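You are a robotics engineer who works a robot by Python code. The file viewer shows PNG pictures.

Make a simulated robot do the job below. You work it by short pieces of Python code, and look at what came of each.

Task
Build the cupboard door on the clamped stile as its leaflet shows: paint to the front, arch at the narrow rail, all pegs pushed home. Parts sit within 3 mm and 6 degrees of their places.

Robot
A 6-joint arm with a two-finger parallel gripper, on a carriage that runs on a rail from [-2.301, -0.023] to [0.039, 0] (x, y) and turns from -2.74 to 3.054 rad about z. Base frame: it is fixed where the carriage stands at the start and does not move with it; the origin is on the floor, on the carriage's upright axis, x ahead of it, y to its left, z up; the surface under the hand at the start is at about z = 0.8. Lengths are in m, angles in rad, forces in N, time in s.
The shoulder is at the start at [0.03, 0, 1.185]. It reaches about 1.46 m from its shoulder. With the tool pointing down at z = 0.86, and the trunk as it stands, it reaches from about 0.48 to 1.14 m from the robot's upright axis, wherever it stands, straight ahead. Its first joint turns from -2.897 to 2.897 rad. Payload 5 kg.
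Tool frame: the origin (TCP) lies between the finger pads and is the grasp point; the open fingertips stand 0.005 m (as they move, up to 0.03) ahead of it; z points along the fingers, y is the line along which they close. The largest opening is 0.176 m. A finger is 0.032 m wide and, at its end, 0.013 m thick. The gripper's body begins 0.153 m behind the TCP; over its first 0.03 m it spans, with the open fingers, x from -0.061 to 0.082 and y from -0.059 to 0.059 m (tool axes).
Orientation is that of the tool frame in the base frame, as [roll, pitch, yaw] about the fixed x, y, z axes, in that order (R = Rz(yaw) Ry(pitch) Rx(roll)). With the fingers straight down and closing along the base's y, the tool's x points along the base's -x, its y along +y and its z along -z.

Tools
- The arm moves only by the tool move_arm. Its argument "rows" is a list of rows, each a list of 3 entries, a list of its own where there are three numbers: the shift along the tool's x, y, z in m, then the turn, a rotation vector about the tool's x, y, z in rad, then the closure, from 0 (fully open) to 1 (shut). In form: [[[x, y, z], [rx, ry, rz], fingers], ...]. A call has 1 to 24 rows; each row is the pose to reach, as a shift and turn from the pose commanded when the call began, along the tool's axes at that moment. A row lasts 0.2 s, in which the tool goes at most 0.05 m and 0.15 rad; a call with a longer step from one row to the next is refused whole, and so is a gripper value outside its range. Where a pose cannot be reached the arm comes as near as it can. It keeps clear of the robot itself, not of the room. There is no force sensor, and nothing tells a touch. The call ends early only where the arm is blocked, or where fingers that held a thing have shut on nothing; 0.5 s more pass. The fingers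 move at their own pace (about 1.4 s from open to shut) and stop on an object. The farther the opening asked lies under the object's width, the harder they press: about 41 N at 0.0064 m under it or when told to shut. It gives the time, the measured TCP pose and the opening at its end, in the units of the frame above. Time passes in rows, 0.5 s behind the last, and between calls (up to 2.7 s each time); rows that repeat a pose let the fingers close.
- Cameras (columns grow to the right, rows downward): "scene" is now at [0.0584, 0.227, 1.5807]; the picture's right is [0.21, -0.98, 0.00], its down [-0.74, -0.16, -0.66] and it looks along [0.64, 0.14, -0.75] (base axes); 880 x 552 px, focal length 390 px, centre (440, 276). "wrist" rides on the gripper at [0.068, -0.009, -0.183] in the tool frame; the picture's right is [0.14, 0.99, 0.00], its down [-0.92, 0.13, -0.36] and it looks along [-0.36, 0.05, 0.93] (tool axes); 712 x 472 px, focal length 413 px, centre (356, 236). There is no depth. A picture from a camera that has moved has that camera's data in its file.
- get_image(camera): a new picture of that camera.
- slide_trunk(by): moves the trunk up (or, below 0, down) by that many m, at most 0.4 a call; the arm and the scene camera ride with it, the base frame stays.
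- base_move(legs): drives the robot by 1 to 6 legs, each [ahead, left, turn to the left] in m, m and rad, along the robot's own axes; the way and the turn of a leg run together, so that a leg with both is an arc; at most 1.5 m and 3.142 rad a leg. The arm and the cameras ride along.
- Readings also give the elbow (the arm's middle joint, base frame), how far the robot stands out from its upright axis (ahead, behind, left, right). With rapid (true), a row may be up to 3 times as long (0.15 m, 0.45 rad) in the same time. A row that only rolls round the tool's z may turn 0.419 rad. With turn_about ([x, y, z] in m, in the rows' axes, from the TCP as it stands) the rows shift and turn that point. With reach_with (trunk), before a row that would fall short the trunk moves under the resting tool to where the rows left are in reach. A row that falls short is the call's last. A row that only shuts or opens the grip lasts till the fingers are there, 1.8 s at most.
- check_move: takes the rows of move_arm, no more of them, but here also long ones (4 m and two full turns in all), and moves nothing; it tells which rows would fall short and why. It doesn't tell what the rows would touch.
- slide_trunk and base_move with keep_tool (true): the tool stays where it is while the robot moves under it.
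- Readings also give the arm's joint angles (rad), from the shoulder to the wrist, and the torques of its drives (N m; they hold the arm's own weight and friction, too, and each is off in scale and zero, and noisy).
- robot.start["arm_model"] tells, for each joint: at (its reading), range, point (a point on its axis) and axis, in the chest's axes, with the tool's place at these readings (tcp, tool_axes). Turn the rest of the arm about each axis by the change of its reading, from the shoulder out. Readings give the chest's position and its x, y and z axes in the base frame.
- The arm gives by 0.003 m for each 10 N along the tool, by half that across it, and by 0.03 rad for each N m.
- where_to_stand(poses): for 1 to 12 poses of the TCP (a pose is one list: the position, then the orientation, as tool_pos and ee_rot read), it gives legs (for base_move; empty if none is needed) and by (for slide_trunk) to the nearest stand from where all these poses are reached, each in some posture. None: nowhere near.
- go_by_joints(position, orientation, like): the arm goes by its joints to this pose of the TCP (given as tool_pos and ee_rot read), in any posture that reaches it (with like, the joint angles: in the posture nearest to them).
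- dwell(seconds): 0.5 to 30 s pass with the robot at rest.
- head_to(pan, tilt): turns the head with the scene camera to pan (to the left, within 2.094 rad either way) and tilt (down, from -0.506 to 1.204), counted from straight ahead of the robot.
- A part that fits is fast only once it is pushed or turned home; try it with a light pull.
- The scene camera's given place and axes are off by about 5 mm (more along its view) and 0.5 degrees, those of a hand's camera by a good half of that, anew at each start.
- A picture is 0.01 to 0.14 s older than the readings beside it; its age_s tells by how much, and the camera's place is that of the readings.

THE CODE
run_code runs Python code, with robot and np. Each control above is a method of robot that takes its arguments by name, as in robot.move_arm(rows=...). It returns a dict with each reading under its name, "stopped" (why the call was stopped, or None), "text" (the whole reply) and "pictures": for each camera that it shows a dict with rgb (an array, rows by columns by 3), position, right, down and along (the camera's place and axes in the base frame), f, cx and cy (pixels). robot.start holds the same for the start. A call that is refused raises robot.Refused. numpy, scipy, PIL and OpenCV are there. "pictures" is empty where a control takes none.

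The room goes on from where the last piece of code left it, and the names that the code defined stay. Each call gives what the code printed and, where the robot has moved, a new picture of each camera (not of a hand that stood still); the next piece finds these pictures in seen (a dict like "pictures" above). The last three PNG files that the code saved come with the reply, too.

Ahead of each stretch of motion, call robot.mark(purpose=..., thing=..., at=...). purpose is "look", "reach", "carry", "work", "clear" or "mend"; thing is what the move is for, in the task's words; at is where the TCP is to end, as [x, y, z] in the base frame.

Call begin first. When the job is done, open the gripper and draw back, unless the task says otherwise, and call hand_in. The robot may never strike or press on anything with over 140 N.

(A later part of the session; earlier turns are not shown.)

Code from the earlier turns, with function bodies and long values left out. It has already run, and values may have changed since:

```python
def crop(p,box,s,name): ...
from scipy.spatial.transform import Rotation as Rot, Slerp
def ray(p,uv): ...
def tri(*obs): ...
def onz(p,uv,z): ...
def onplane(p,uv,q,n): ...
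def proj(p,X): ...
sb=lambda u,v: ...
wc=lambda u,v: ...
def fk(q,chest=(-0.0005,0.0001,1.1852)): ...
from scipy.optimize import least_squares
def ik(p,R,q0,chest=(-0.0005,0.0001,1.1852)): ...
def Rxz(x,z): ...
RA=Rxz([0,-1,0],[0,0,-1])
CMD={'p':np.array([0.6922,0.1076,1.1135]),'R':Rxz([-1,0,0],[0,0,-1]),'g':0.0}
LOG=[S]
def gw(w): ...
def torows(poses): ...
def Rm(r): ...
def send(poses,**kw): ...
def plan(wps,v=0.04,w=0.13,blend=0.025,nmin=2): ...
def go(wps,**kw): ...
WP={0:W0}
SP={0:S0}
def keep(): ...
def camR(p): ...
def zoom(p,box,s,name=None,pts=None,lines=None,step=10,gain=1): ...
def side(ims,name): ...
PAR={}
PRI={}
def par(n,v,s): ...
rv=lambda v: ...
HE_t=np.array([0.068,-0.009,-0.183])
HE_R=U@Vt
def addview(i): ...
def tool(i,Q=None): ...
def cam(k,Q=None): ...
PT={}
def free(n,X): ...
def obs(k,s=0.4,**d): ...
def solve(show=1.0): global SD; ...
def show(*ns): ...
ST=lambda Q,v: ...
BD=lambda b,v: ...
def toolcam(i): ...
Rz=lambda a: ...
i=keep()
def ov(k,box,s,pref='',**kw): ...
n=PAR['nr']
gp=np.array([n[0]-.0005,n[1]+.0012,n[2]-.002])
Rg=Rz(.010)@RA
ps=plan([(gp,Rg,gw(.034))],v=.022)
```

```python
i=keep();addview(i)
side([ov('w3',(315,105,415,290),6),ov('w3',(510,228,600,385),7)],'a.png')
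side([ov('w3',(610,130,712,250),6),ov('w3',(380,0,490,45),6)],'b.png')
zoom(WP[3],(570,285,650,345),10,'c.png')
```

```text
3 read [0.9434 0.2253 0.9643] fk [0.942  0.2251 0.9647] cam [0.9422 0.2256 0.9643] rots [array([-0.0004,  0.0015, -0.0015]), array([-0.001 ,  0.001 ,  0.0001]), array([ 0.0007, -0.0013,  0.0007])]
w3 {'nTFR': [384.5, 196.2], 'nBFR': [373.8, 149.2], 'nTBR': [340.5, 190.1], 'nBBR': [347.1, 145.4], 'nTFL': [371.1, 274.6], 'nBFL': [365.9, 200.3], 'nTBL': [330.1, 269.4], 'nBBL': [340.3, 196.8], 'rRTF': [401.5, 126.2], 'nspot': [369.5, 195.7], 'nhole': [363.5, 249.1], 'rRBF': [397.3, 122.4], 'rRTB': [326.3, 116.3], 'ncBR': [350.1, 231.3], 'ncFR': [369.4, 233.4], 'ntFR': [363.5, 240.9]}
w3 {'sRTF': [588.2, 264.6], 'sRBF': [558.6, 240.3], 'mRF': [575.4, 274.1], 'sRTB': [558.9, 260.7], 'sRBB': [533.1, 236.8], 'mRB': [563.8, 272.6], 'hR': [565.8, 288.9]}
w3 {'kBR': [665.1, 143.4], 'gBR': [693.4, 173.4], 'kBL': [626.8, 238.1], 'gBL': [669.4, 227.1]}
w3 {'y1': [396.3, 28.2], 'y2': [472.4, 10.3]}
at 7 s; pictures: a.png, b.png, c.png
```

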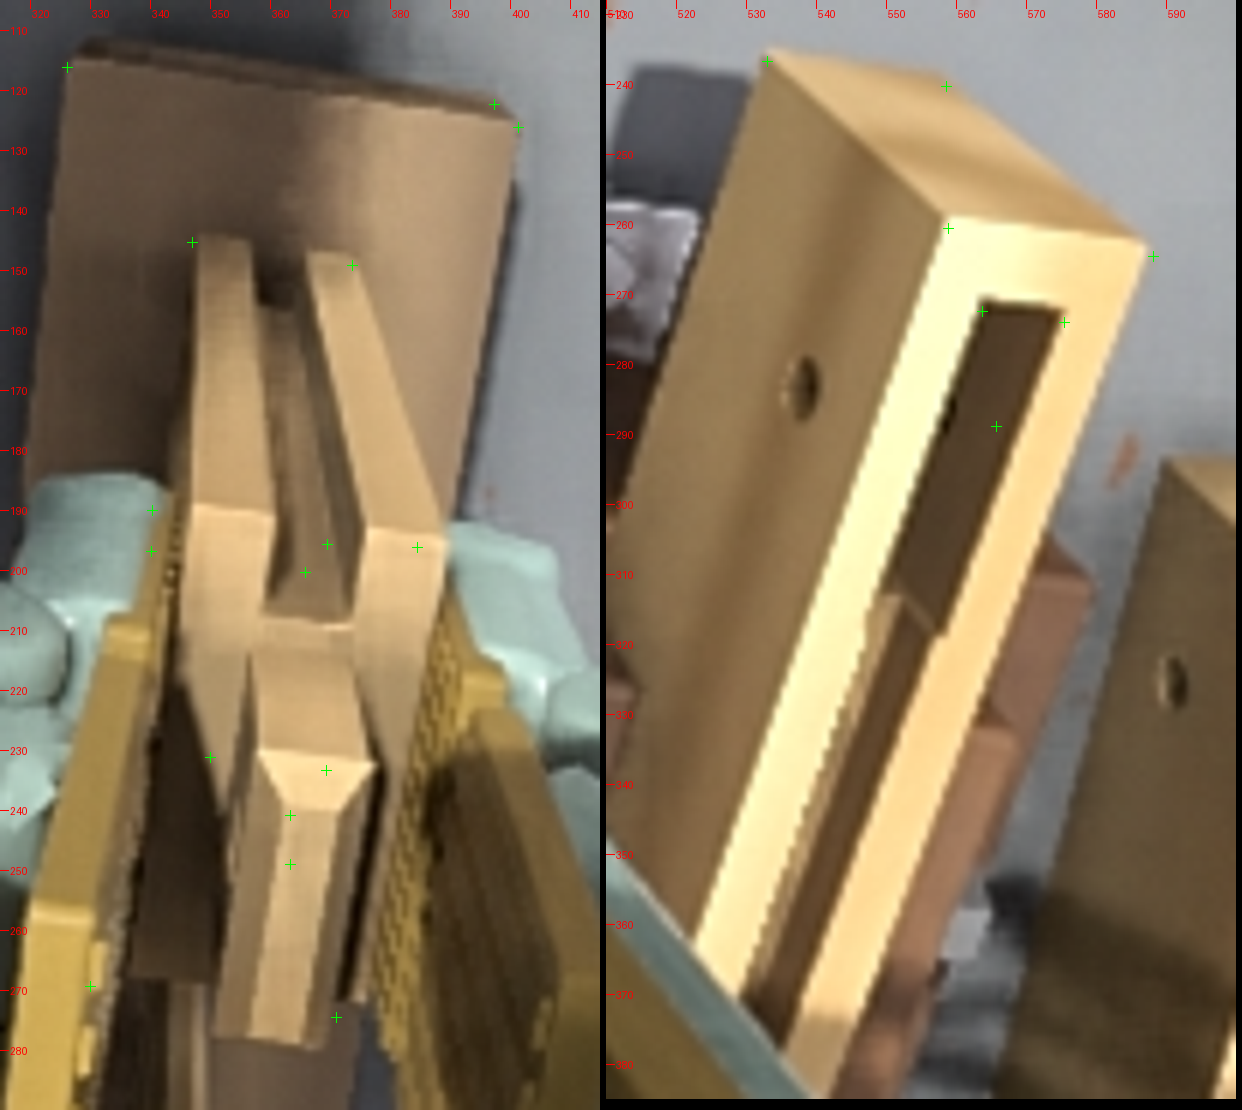

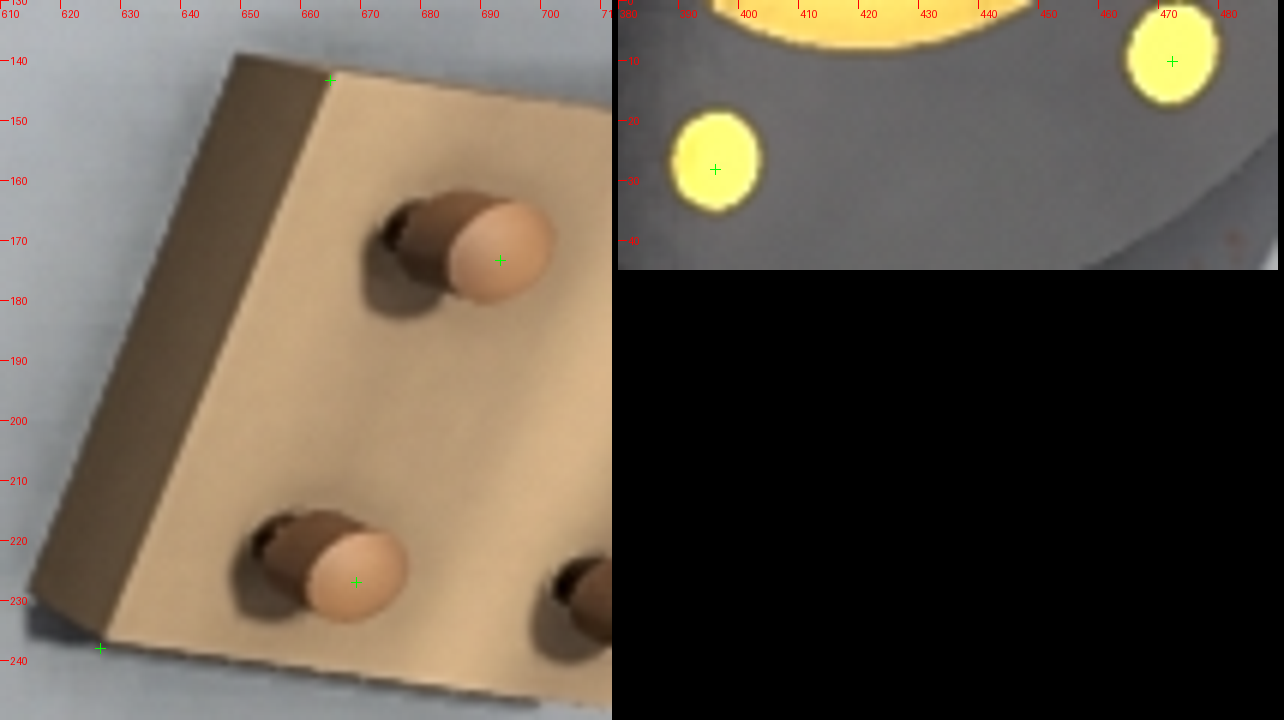

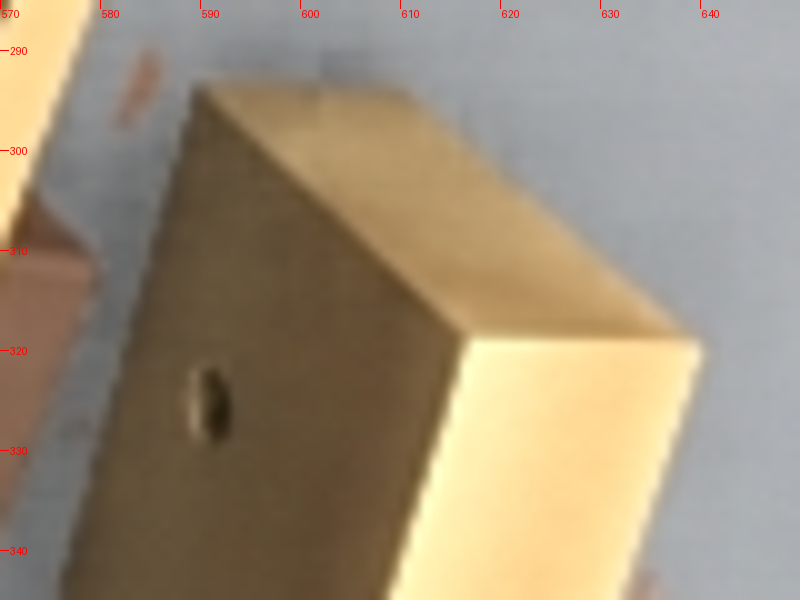

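```python
PT['hRb']=lambda Q:ST(Q,[Q['dim'][1]/2,Q['hole'][0],-Q['hole'][2]])
par('ls',[.70,.312,.845,.11],[.05]*4)
LS=lambda Q,v:Q['ls'][:3]+rv([0,0,Q['ls'][3]])@np.array(v)
for e,ey in (('R',0),('L',1)):
    for f_,fx in (('F',-.5),('B',.5)):
        for t,tz in (('T',0),('B',-1)):
            PT['l'+e+t+f_]=lambda Q,ey=ey,fx=fx,tz=tz:LS(Q,[fx*Q['dim'][1],ey*Q['dim'][0],tz*Q['dim'][2]])
obs('w3',rRTB=(326.6,114.5),rRTF=(401.4,124.6),rRBF=(397.4,120.9),sRTF=(587.7,262.5),sRBF=(558.5,238.4),mRF=(575.3,272.2),sRTB=(558.4,258.7),sRBB=(533.0,234.9),mRB=(563.5,270.6),hRb=(537.6,283.4),kBR=(665.4,141.8),gBR=(693.6,171.7),kBL=(627.0,236.5),gBL=(669.6,225.8),y1=(396.5,26.8),y2=(472.4,8.9),
  lRBB=(589.6,293.2),lRBF=(610.3,293.8),lRTB=(616.8,318.7),lRTF=(640.8,319.4))
obs('w0',.6,lRTF=wc(482,299),lRTB=wc(472,351),lRBF=wc(440,277));obs('s0',.7,lRTF=sb(802,798),lRTB=sb(803,763),lLTF=sb(85,745))
solve();show('he','f','st','dim','hole','nr','wr','rd','bk','pz','ls','v1','v2','v3')
def railmodel(W):
    # origin: centre of top shoulder; groove at -y ('R'), z up
    M={}
    for e,y in (('R',-W/2),('L',W/2)):
        for f_,x in (('F',-.01),('B',.01)):
            M['T'+f_+e]=np.array([x,y,0]);M['B'+f_+e]=np.array([x,y,-.13])
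            ty=y+.0102 if e=='R' else y-.0082
            M['c'+f_+e]=np.array([x*.39,ty,.0243]);M['t'+f_+e]=np.array([x*.16,ty-np.sign(y)*.0023,.028])
    M['tip']=np.array([0,.001,-.158]);M['top']=np.array([0,.001,0])
    return M
def fitpose(M,views,p0,R0,sp=.01,sr=.05):
    def f(x):
        R=rv(x[3:])@R0
        return np.concatenate([(proj(c,p0+x[:3]+R@M[n])-np.array(uv))/s for c,s,d in views for n,uv in d.items()]+[x[:3]/sp,x[3:]/sr])
    s=least_squares(f,np.zeros(6),x_scale=.001);print('res',s.fun[:-6].round(1),'sd',np.sqrt(np.diag(np.linalg.inv(s.jac.T@s.jac))))
    return p0+s.x[:3],rv(s.x[3:])@R0
MN=railmodel(.04)
p,R=fitpose(MN,[(cam('w3'),.4,dict(TBR=(346.9,188.7),TFR=(389.7,194.2),TFL=(376.2,272.0),BBR=(347.9,143.8),BFR=(374.3,147.4),cBR=(357.8,229.5),cFR=(377.9,232.0),tBR=(362.2,239.3),tFR=(370.9,240.2),tFL=(364.8,279.2),tBL=(356.3,278.0)))],PAR['nr'][:3],np.eye(3))
tp,tR=tool(3);print(p,Rot.from_matrix(R).as_rotvec(),'in hand',tR.T@(p-tp),tR.T@(p+R@MN['tip']-tp),Rot.from_matrix(RA@tR.T@R).as_rotvec())
side([ov('w1',(415,400,465,445),12),ov('w1',(190,355,275,472),8)],'a.png')
```

```text
rms px 0.183 [('w0', 'lRBF', [-1.0, -0.3])]
he [ 0.0016 -0.0018 -0.0006  0.0036  0.0047 -0.0008] +- [0.0009 0.0009 0.0028 0.0017 0.0012 0.0031]
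f [-0.0009  0.001 ] +- [0.0028 0.0036]
st [0.7939 0.2484 0.8951 0.0077] +- [0.0004 0.0004 0.003  0.0032]
dim [0.3013 0.0202 0.0441 0.0081 0.0082] +- [0.0011 0.0001 0.0003 0.0002 0.0002]
hole [0.0267 0.0181 0.0149] +- [0.0003 0.0015 0.0005]
nr [ 0.944   0.2235  0.9653  0.0002 -0.0046  0.0079] +- [0.0007 0.0008 0.003  0.002  0.0025 0.005 ]
wr [ 0.9413  0.5699  0.977   0.0016 -0.0007  0.0264] +- [0.0017 0.0016 0.05   0.0082 0.0083 0.0247]
rd [0.0402 0.0554 0.13  ] +- [0.0002 0.0016 0.0008]
bk [0.6688 0.2074 0.8189 0.0098 0.0803 0.0803] +- [0.0005 0.0004 0.0031 0.0037 0.0003 0.0003]
pz [0.8353] +- [0.003]
ls [0.6976 0.3122 0.8446 0.1102] +- [0.0005 0.0004 0.0031 0.0081]
v1 [-0.0001 -0.      0.     -0.0002  0.0001  0.0003] +- [0.0003 0.0003 0.0003 0.0006 0.0007 0.0006]
v2 [ 0.0001 -0.0005 -0.0003 -0.0002  0.0002 -0.0002] +- [0.0002 0.0003 0.0003 0.0006 0.0006 0.0005]
v3 [-0.      0.0005  0.0002  0.0004 -0.0001 -0.0002] +- [0.0002 0.0003 0.0003 0.0007 0.0007 0.0006]
res [-1.  -1.1  1.8 -0.1  0.6  2.7 -0.4 -0.4  0.  -0.  -0.1  1.3 -2.7  1.1
  1.6  0.2 -0.3  0.4 -0.8 -2.4  1.3 -1.7] sd [0.0001 0.0002 0.0007 0.0018 0.0015 0.0042]
[0.9415 0.2226 0.9675] [ 0.0014 -0.0222  0.0073] in hand [ 0.0032  0.001  -0.003 ] [ 0.0028 -0.0017  0.155 ] [-0.0034 -0.017  -0.0027]
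w1 {'lLTF': [445.3, 435.3], 'lLBF': [439.4, 411.4], 'lLTB': [430.8, 435.0], 'lLBB': [425.9, 411.2]}
w1 {'wTFR': [220.1, 451.9], 'wBFR': [250.3, 369.0], 'wTBR': [200.4, 450.3], 'wBBR': [235.0, 367.7], 'wBFL': [249.6, 401.7], 'wBBL': [234.8, 400.4], 'rLTF': [261.5, 412.4]}
at 7 s; pictures: a.png
```

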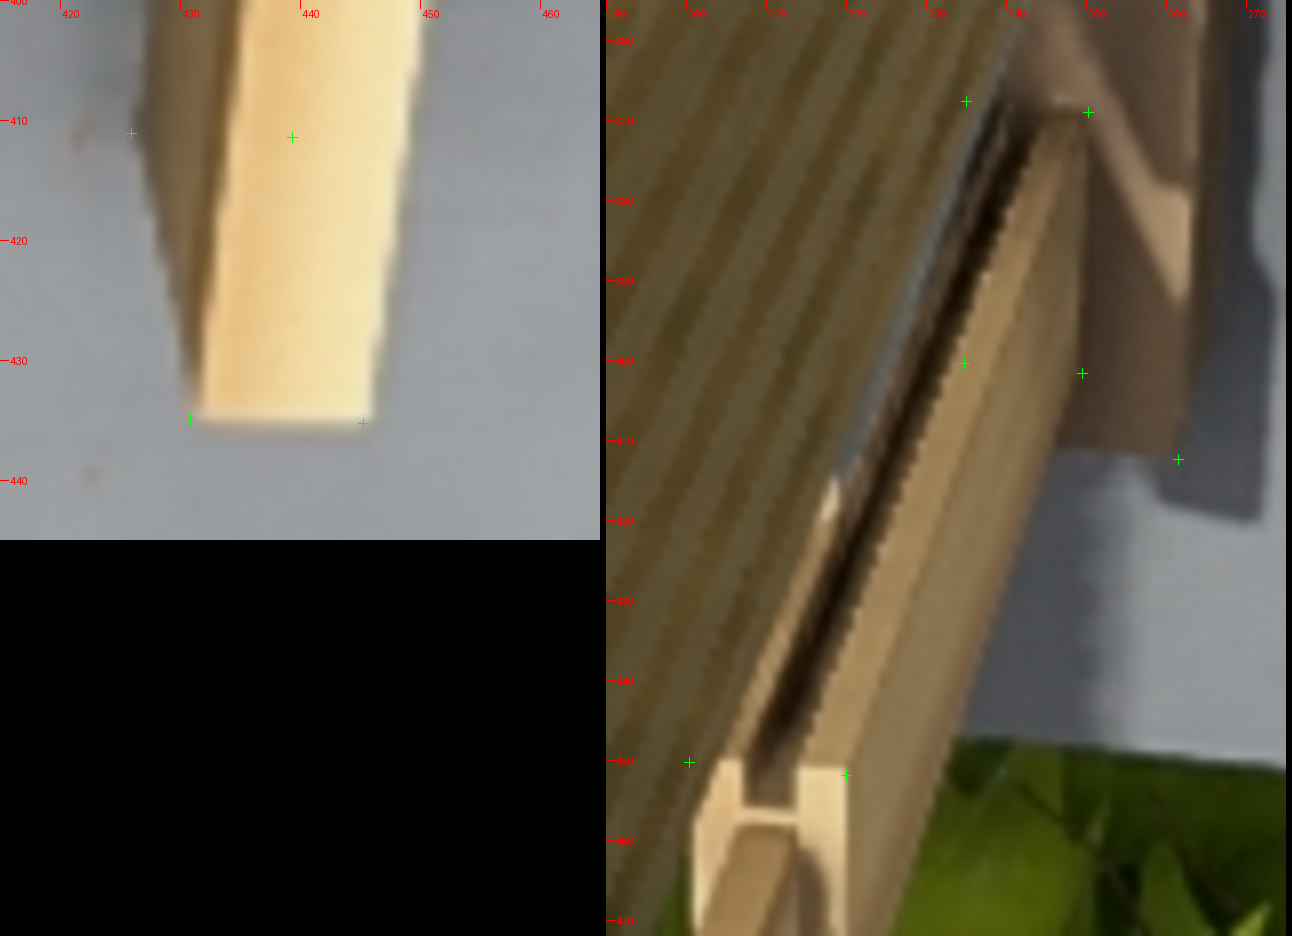

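```python
obs('w1',lLTB=(431.5,434.9),lLTF=(446.0,435.2),wTFR=(220.0,450.9),wBFR=(249.8,368.6),rLTF=(260.9,412.0))
mL=ST(PAR,[0,PAR['dim'][0]-.019,0]);print(mL)
Rg=Rz(.009)@RA
robot.mark(purpose='carry',thing='narrow rail',at=[mL[0],mL[1]+.0015,1.025])
p0=CMD['p'].copy()
ps=[(p0+[0.0005,0,d],Rg,1.0) for d in (.006,.018,.036)]
sv=dict(CMD);CMD['p']=ps[-1][0]
ps+=plan([(p0+[0,0,.075],Rg,1.0),((.86,.245,1.09),None,None),((mL[0]+.005,mL[1]-.02,1.09),None,None),((mL[0],mL[1]+.0015,1.062),None,None)],v=.04,blend=.02)
CMD.update(sv);print(len(ps));r=send(ps)
```

```text
[0.7917 0.5307 0.8951]
16
# 4 t 11.0 stopped None pos [0.791, 0.5329, 1.0615] err mm [-0.7  0.7 -0.5] rot err [ 0.002   0.0016 -0.0012] w 0.0201 
 q [-0.609, 0.813, 0.0, 1.299, 0.003, 1.028, -0.972] tau [0.81, -75.96, -4.62, -19.07, -0.23, -0.27, 0.0] chest [-0.0006, -0.0, 1.1852] []
at 11 s; pictures: scene, wrist
```

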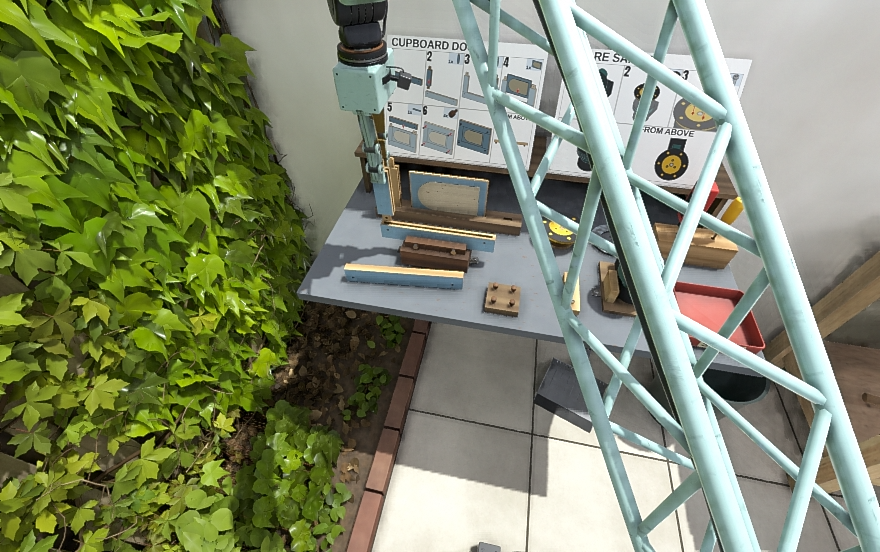

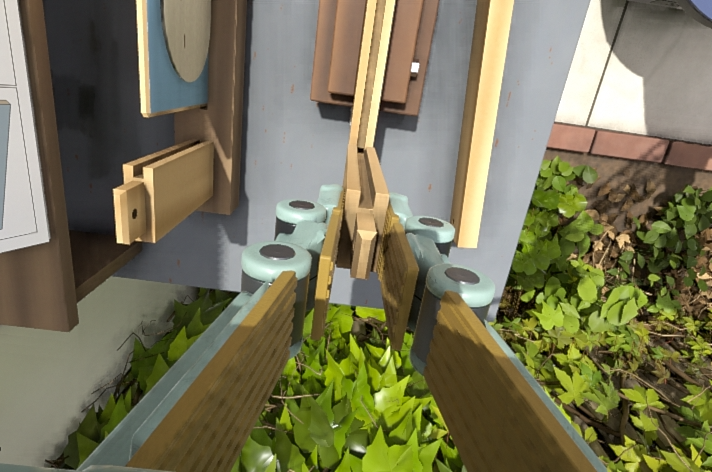

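```python
i=keep();addview(i)
side([ov('w4',(330,100,400,290),6),ov('w4',(335,110,395,170),12)],'a.png')
side([ov('w4',(105,95,245,255),7),ov('w4',(440,200,490,260),7)],'b.png')
side([ov('s4',(365,165,415,245),13)],'c.png')
```

```text
4 read [0.791  0.5329 1.0615] fk [0.7915 0.5325 1.0624] cam [0.7908 0.5326 1.0624] rots [array([-0.0013,  0.    , -0.0011]), array([-0.0001, -0.0016, -0.0003]), array([0.0007, 0.0008, 0.0007])]
w4 {'sLTF': [365.9, 186.5], 'sLBF': [364.9, 175.2], 'mLF': [360.3, 176.5], 'sLTB': [342.8, 183.3], 'sLBB': [344.2, 172.3], 'mLB': [351.0, 175.2], 'hL': [368.5, 162.6]}
w4 {'hL': [368.5, 162.6]}
w4 {'wTFR': [153.3, 169.8], 'wBFR': [214.1, 142.1], 'wTBR': [123.3, 166.3], 'wBBR': [193.3, 139.6], 'wTFL': [157.5, 244.0], 'wBFL': [214.3, 196.3], 'wTBL': [129.5, 241.0], 'wBBL': [194.4, 194.0], 'rLTF': [230.8, 215.0]}
w4 {'lLTF': [475.0, 247.6], 'lLBF': [464.7, 232.8], 'lLTB': [455.8, 247.0], 'lLBB': [447.2, 232.2]}
s4 {'sLTF': [380.4, 224.7], 'sLBF': [382.4, 237.0], 'mLF': [384.0, 223.6], 'sLTB': [382.7, 219.7], 'sLBB': [384.6, 232.0], 'mLB': [384.9, 221.6], 'hL': [387.6, 229.9], 'wTFR': [396.9, 169.7], 'wBFR': [400.7, 207.2], 'wTBR': [398.8, 165.5], 'wBBR': [402.4, 203.0], 'wTFL': [377.4, 167.6], 'wBFL': [382.8, 205.1], 'wBBL': [384.7, 200.9], 'rLTF': [375.2, 208.3]}
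at 11 s; pictures: a.png, b.png, c.png
```

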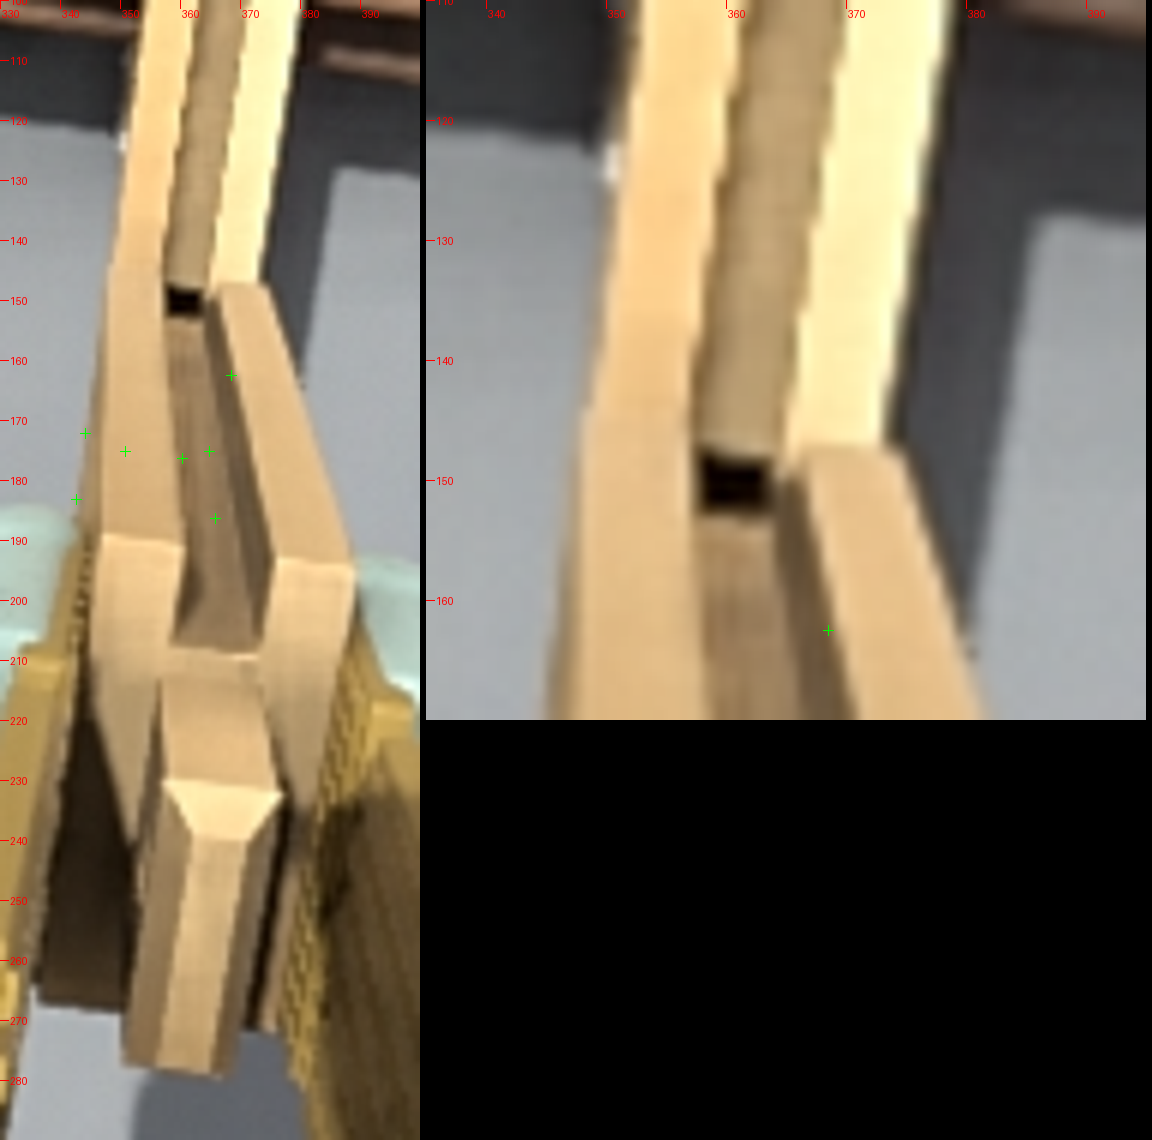

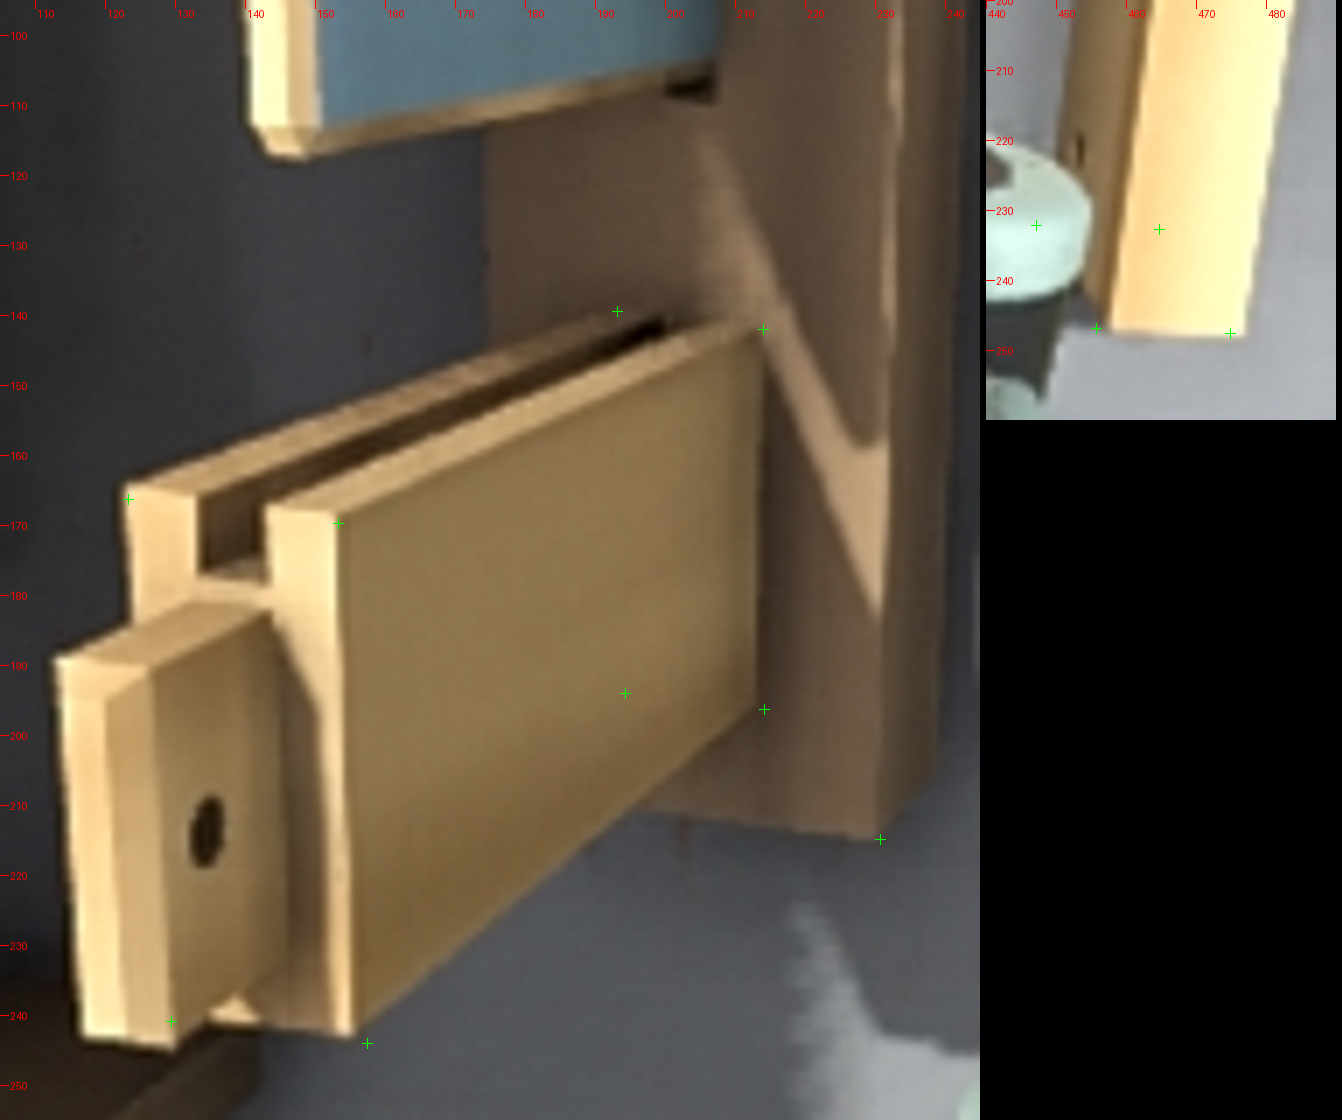

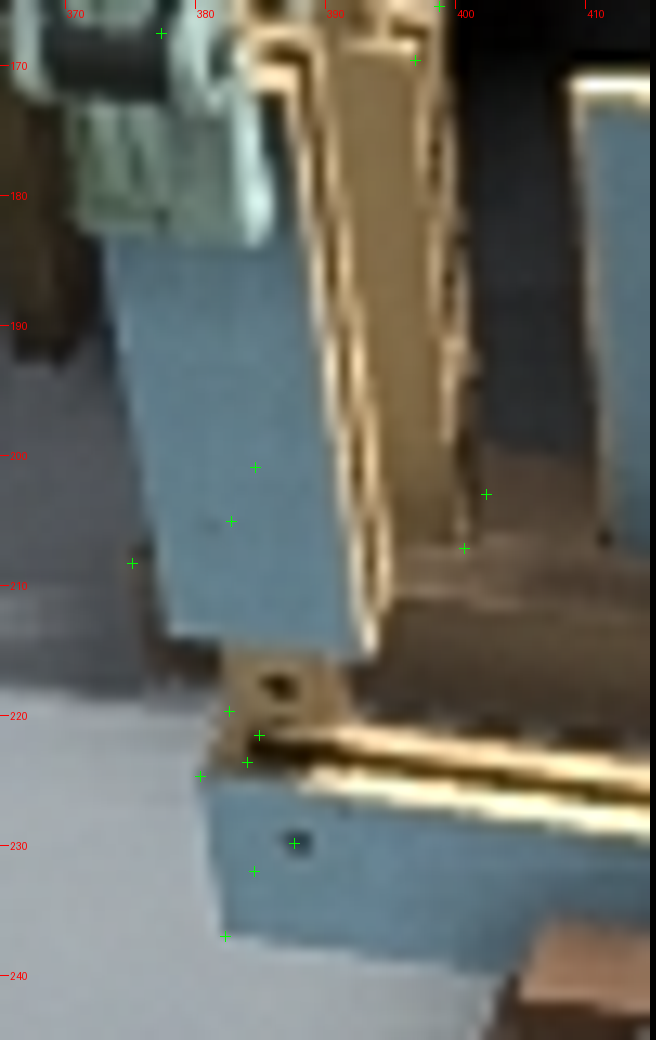

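```python
obs('w4',wTBR=(122.7,163.9),wTFR=(153.1,168.0),wTFL=(155.7,243.0),wBFR=(214.0,141.0),wBFL=(213.0,195.6),rLTF=(229.8,215.0),lLTB=(457.7,247.6),lLTF=(476.8,248.2))
obs('s0',.3,hL=(387.8,229.7))
PRI['dim']=(np.array([.3,.02,.044,.008,.008]),np.array([.0005,.003,.003,.003,.003]))
solve();show('he','f','st','dim','hole','nr','wr','rd','ls','v4','p_rRTF','p_rLTF')
from scipy.ndimage import map_coordinates
def edge(c,A,B,n=12,w=3):
    """sub-pixel image points of the edge near the projected 3D segment"""
    im=np.asarray(c['rgb']).astype(float);a,b=proj(c,A),proj(c,B);t=(b-a)/np.linalg.norm(b-a);nn=np.array([-t[1],t[0]]);out=[]
    s=np.arange(-w-1,w+1.01,.1)
    for u in np.linspace(0,1,n):
        q=a+(b-a)*u;G=q[None,None]+s[:,None,None]*nn+np.arange(-2,2.1,1)[None,:,None]*t
        pr=np.stack([map_coordinates(im[...,k],[G[...,1]-.5,G[...,0]-.5],order=1).mean(1) for k in range(3)],1)
        g=np.linalg.norm(pr[10:]-pr[:-10],axis=1);ss=s[5:-5];j=g.argmax();m=(np.abs(ss-ss[j])<1.0);ww=np.maximum(g[m]-.5*g[j],0)
        out.append(q+nn*(ss[m]@ww)/ww.sum())
    return np.array(out)
toST=lambda X:Rz(PAR['st'][3]).T@(np.array(X)-PAR['st'][:3])
c=cam('w4')
for x in (-.01,.01):
    e=edge(c,ST(PAR,[x,.16,0]),ST(PAR,[x,.255,0]),8,2);print(x,np.array([toST(onz(c,u,PAR['st'][2]))[0] for u in e]))
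print('groove end',toST(onz(c,(360.8,147.6),PAR['st'][2]-.008)))
inh=dict(TBR=(346.9,188.9),TFR=(389.5,194.2),TFL=(375.8,272.0),TBL=(336.0,267.0),BBR=(347.9,143.8),BFR=(374.6,147.4),cBR=(357.2,229.7),cFR=(377.3,232.2),tBR=(362.0,239.4),tFR=(370.6,240.3),tFL=(364.5,279.2),tBL=(356.0,278.0))
p,R=fitpose(MN,[(c,.5,inh),(cam('s4'),.4,dict(BFL=(377.9,213.8),BFR=(392.6,215.8)))],CMD['p'],np.eye(3))
tp,tR=tool(4);print('rail top',toST(p+R@MN['top']),'tip',toST(p+R@MN['tip']),Rot.from_matrix(R).as_rotvec(),'tool',tp-CMD['p'],Rot.from_matrix(tR@CMD['R'].T).as_rotvec())
```

```text
rms px 0.193 [('w0', 'lRBF', [-1.0, -0.4])]
he [ 0.0013 -0.0018 -0.0007  0.0029  0.0048 -0.0015] +- [0.0007 0.0008 0.0028 0.0016 0.0011 0.0015]
f [-0.001   0.0014] +- [0.0023 0.0036]
st [0.7938 0.2485 0.8959 0.0086] +- [0.0004 0.0004 0.0029 0.0017]
dim [0.3009 0.0202 0.044  0.008  0.0082] +- [0.0004 0.0001 0.0003 0.0001 0.0002]
hole [0.0266 0.0187 0.0148] +- [0.0003 0.001  0.0005]
nr [ 0.9438  0.2237  0.9658 -0.0003 -0.0032  0.0087] +- [0.0005 0.0005 0.003  0.002  0.0024 0.0041]
wr [ 0.9415  0.5687  0.977   0.0025 -0.0002  0.0095] +- [0.0007 0.0006 0.05   0.0031 0.003  0.0052]
rd [0.0402 0.0557 0.1293] +- [0.0002 0.0003 0.0006]
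ls [0.6976 0.3123 0.8455 0.1156] +- [0.0004 0.0004 0.003  0.0017]
v4 [ 0.0001 -0.0002 -0.0003 -0.0004 -0.0002  0.0003] +- [0.0003 0.0003 0.0003 0.0007 0.0007 0.0007]
p_rRTF [0.9169 0.1842 0.8341] +- [0.0005 0.0005 0.0031]
p_rLTF [0.9136 0.6157 0.8343] +- [0.0007 0.0009 0.0031]
-0.01 [-0.0109 -0.0108 -0.0108 -0.0108 -0.0108 -0.0109 -0.0108 -0.0107]
0.01 [0.0097 0.0098 0.0097 0.0098 0.0098 0.0098 0.0099 0.0096]
groove end [-0.001   0.2697 -0.008 ]
res [-0.7 -0.3  1.   0.8  0.7  1.4 -0.6  1.5  0.5  0.1 -0.1  0.4  0.6  1.
 -1.8  0.8  1.   0.1 -0.5  0.3 -0.7 -2.7  1.1 -2.1  1.3 -0.6  2.4 -0.6] sd [0.0001 0.0002 0.0006 0.0019 0.0018 0.0045]
rail top [-0.0013  0.2826  0.1673] tip [0.0007 0.2822 0.0093] [-0.0028 -0.0131  0.0065] tool [-0.0006  0.0003 -0.0001] [0.0029 0.0013 0.0002]
at 11 s; pictures: none, as the robot has not moved
```

```python
def correct(pcur,Rcur,pdes,Rdes):
    """new commanded tool pose so that the held body goes from cur to des"""
    D=Rdes@Rcur.T
    return pdes+D@(CMD['p']-pcur),D@CMD['R']
def meas(r):
    a,b,_=fk(r['joint angles'],np.array(r['chest position']));return (np.array(r['tool_pos'])+2*a)/3
def jac(q):
    q=np.array(q,float);p0,R0,_=fk(q);J=np.zeros((6,7))
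    for k in range(7):
        d=q.copy();d[k]+=1e-5;p,R,_=fk(d);J[:3,k]=(p-p0)/1e-5;J[3:,k]=Rot.from_matrix(R@R0.T).as_rotvec()/1e-5
    return J
def force(r,r0,lever=0.0):
    J=jac(r['joint angles']);l=Rm(r)[:,2]*lever;Jp=J[:3]+np.cross(J[3:].T,l).T
    w=np.array([1,1,0,1.5,4,4,4]);dt=np.array(r['joint torques'])-r0['joint torques']
    return np.linalg.lstsq(Jp.T*w[:,None],dt*w,rcond=None)[0].round(1)
RS=Rz(PAR['st'][3])
ph,Rh=correct(p+R@MN['tip'],R,ST(PAR,[-.0004,.2815,-.028]),RS);print(ph)
Z=np.array([0,0,1.]);r0=LOG[-1]
r=send([(ph+Z*d,Rh,1.0) for d in (.034,.030,.026,.022,.018)]);e=meas(r)-CMD['p'];print(e,force(r,r0,.15))
if e[2]<.003:
    robot.mark(purpose='work',thing='narrow rail',at=ph.tolist())
    r=send([(ph+Z*d,Rh,1.0) for d in (.012,.006,.001,-.003,-.006)]);print(meas(r)-ph,force(r,r0,.15))
```

```text
[0.7926 0.5311 1.0247]
# 5 t 12.2 stopped None pos [0.7934, 0.5315, 1.0413] err mm [ 0.8  0.4 -1.4] rot err [-0.0009  0.0005 -0.0023] w 0.0201 
 q [-0.604, 0.836, 0.0, 1.297, 0.012, 1.021, -0.983] tau [1.06, -78.9, -3.94, -20.31, -0.2, -0.66, -0.1] chest [-0.0004, 0.0001, 1.1851] []
[ 0.0007  0.0001 -0.0011] [0.6 0.4 2.6]
# 6 t 13.4 stopped None pos [0.7927, 0.53, 1.0247] err mm [ 0.1 -1.1  6. ] rot err [ 0.0011 -0.0024 -0.0023] w 0.0201 
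 q [-0.604, 0.846, 0.0, 1.314, 0.012, 0.988, -0.983] tau [1.3, -63.92, -4.95, -12.11, 0.2, -0.74, -0.21] chest [-0.001, -0.0003, 1.1854] []
[ 0.0001 -0.0007  0.0006] [ -0.1   0.9 -14.5]
at 13 s; pictures: scene, wrist
```

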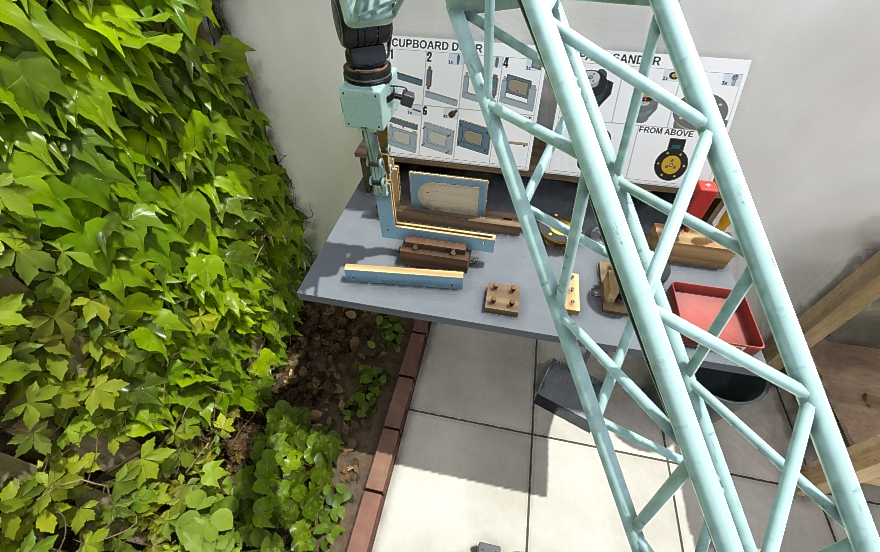

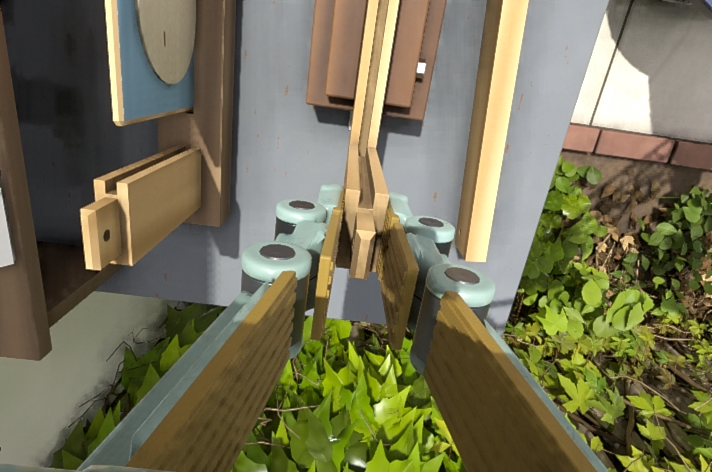

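```python
i=keep();addview(i)
side([zoom(WP[i],(335,110,395,200),11),zoom(SP[i],(370,195,410,245),18)],'a.png')
side([ov('w6',(75,100,235,280),6,'w'),ov('w6',(450,220,500,270),7)],'b.png')
```

```text
6 read [0.7927 0.53   1.0247] fk [0.7927 0.5307 1.0255] cam [0.7933 0.5317 1.0262] rots [array([-0.0006,  0.0013, -0.001 ]), array([ 0.0002,  0.0015, -0.0002]), array([ 0.0002, -0.0014,  0.0006])]
w6 {'wTFR': [126.9, 183.4], 'wBFR': [200.8, 148.4], 'wTBR': [92.3, 178.8], 'wBBR': [177.8, 145.3], 'wTFL': [132.1, 266.6], 'wBFL': [200.6, 207.6], 'wTBL': [100.1, 262.8], 'wBBL': [178.8, 204.8]}
w6 {'lLTF': [486.6, 263.0], 'lLBF': [474.1, 245.6], 'lLTB': [465.9, 262.5], 'lLBB': [455.4, 245.1]}
at 13 s; pictures: a.png, b.png
```

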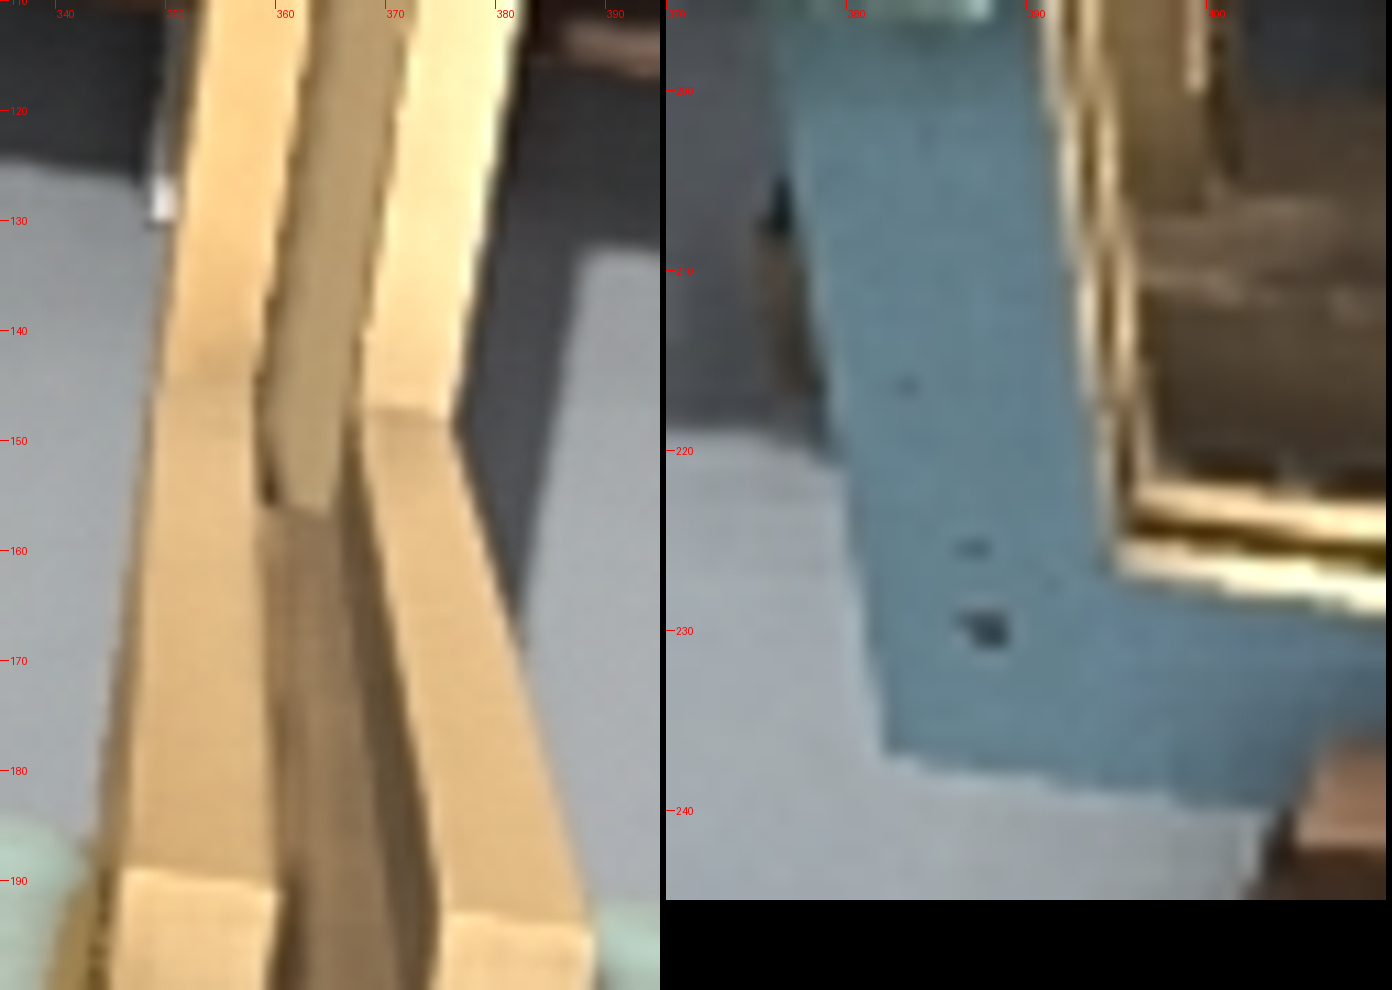

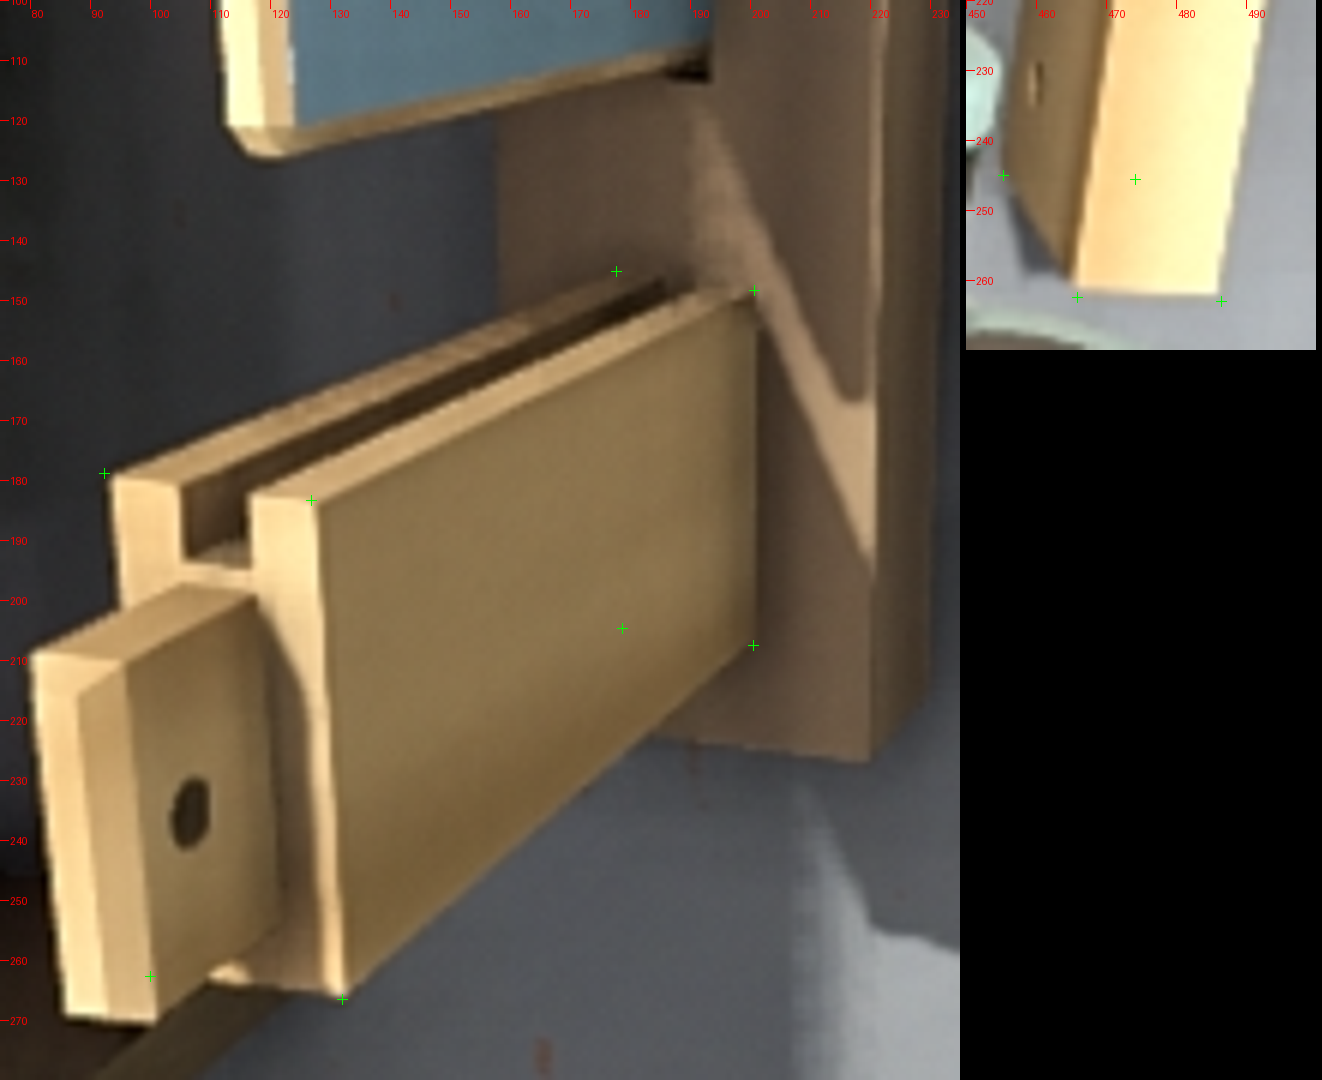

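```python
obs('w6',wTBR=(93.3,178.9),wTFR=(127.7,183.3),wTFL=(132.6,265.9),wBFR=(201.2,148.1),wBFL=(200.6,207.0),rLTF=(220.0,227.0),lLTB=(465.4,261.5),lLTF=(486.0,262.1))
robot.mark(purpose='work',thing='narrow rail',at=ph.tolist())
r=send([(ph+Z*d,Rh,1.0) for d in (-.009,-.002,.0035)]);print(meas(r)-ph,force(r,r0,.15))
```

```text
# 7 t 14.4 stopped None pos [0.794, 0.5303, 1.027] err mm [ 1.4 -0.8 -1.2] rot err [-0.0009 -0.0025 -0.0033] w 0.0201 
 q [-0.606, 0.843, 0.0, 1.314, 0.009, 0.991, -0.981] tau [0.21, -77.53, -4.69, -17.67, 0.0, -0.31, -0.27] chest [-0.0006, 0.0001, 1.1851] []
[0.0001 0.0001 0.003 ] [-0.6  0.3  0.4]
at 14 s; pictures: scene, wrist
```

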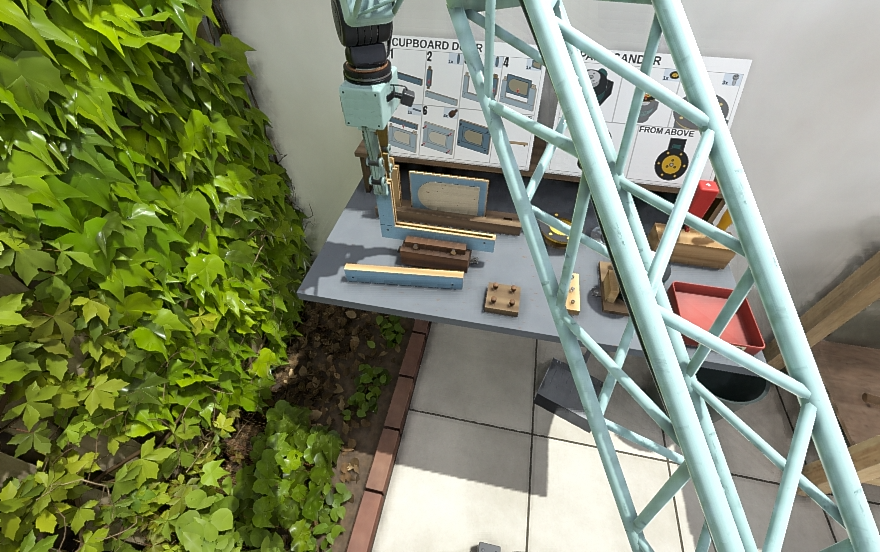

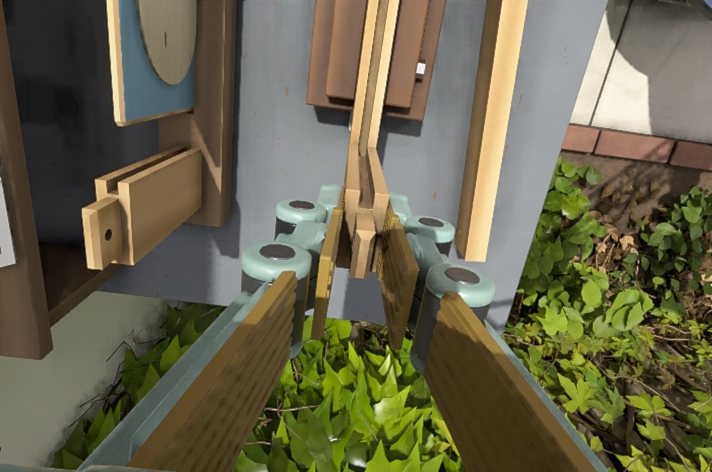

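```python
solve();show('wr','st')
robot.mark(purpose='work',thing='narrow rail',at=ph.tolist())
r=send([(ph+Z*d,Rh,1.0) for d in (-.002,-.008,-.002)]);print(meas(r)-ph,force(r,r0,.15))
w=PAR['wr'];gp=np.array([w[0]+.0015,w[1]+.001,PAR['nr'][2]-.002])
GT=Rot.from_rotvec([-.0135,0,0]).as_matrix()   # tool tilt that makes the pads' plane upright
print(Rot.from_matrix(Rh@(RS@RA@GT).T).as_rotvec())
assert Rot.from_matrix(Rh@(RS@RA@GT).T).magnitude()<.008
Rg=RS@RA@GT
robot.mark(purpose='clear',thing='narrow rail',at=(ph+[0,.015,.07]).tolist())
ps=[(CMD['p'],Rh,gw(.042))];CMD['g']=gw(.042)
r=send(ps+plan([(ph+[0,.015,.07],Rg,None)],v=.035))
robot.mark(purpose='reach',thing='wide rail',at=gp.tolist())
ps=plan([((.86,.56,1.10),Rg,None),(gp+[0,0,.10],None,None),(gp+[0,0,.03],None,None)],v=.035,blend=.018)
r=send(ps+[(gp+[0,0,.012],Rg,gw(.038)),(gp,Rg,gw(.034)),(gp,Rg,1.0)])
```

```text
rms px 0.195 [('w0', 'lRBF', [-1.1, -0.4])]
wr [ 0.9414  0.5687  0.977   0.0018 -0.0009  0.0082] +- [0.0006 0.0005 0.05   0.0025 0.0028 0.0037]
st [0.7938 0.2485 0.8954 0.0087] +- [0.0004 0.0004 0.0029 0.0015]
# 8 t 15.2 stopped None pos [0.793, 0.5308, 1.0255] err mm [ 0.4 -0.3  2.8] rot err [ 0.0021 -0.0024 -0.0023] w 0.0201 
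 q [-0.604, 0.845, 0.0, 1.318, 0.01, 0.986, -0.983] tau [1.25, -73.78, -4.73, -17.68, -0.01, -0.34, -0.09] chest [-0.0007, -0.0001, 1.1851] []
[-0.0001 -0.0011  0.0002] [-0.2  0.3 -2.7]
[ 0.0029 -0.0004  0.0025]
# 9 t 17.1 stopped None pos [0.7924, 0.5447, 1.0942] err mm [-0.2 -1.4 -0.5] rot err [ 0.003  -0.0049  0.0002] w 0.0417 
 q [-0.618, 0.806, 0.0, 1.239, 0.009, 1.101, -0.967] tau [1.53, -78.24, -5.34, -20.11, -0.2, -0.28, -0.04] chest [-0.0004, 0.0001, 1.1851] []
# 10 t 20.2 stopped None pos [0.9448, 0.5694, 0.9621] err mm [ 1.9 -0.3 -1.2] rot err [-0.001   0.0011  0.0032] w 0.0201 
 q [-0.557, 1.183, 0.0, 0.682, 0.005, 1.288, -1.026] tau [0.19, -92.91, -4.86, -19.78, -0.11, -0.48, -0.16] chest [-0.0005, 0.0001, 1.1852] []
at 20 s; pictures: scene, wrist
```

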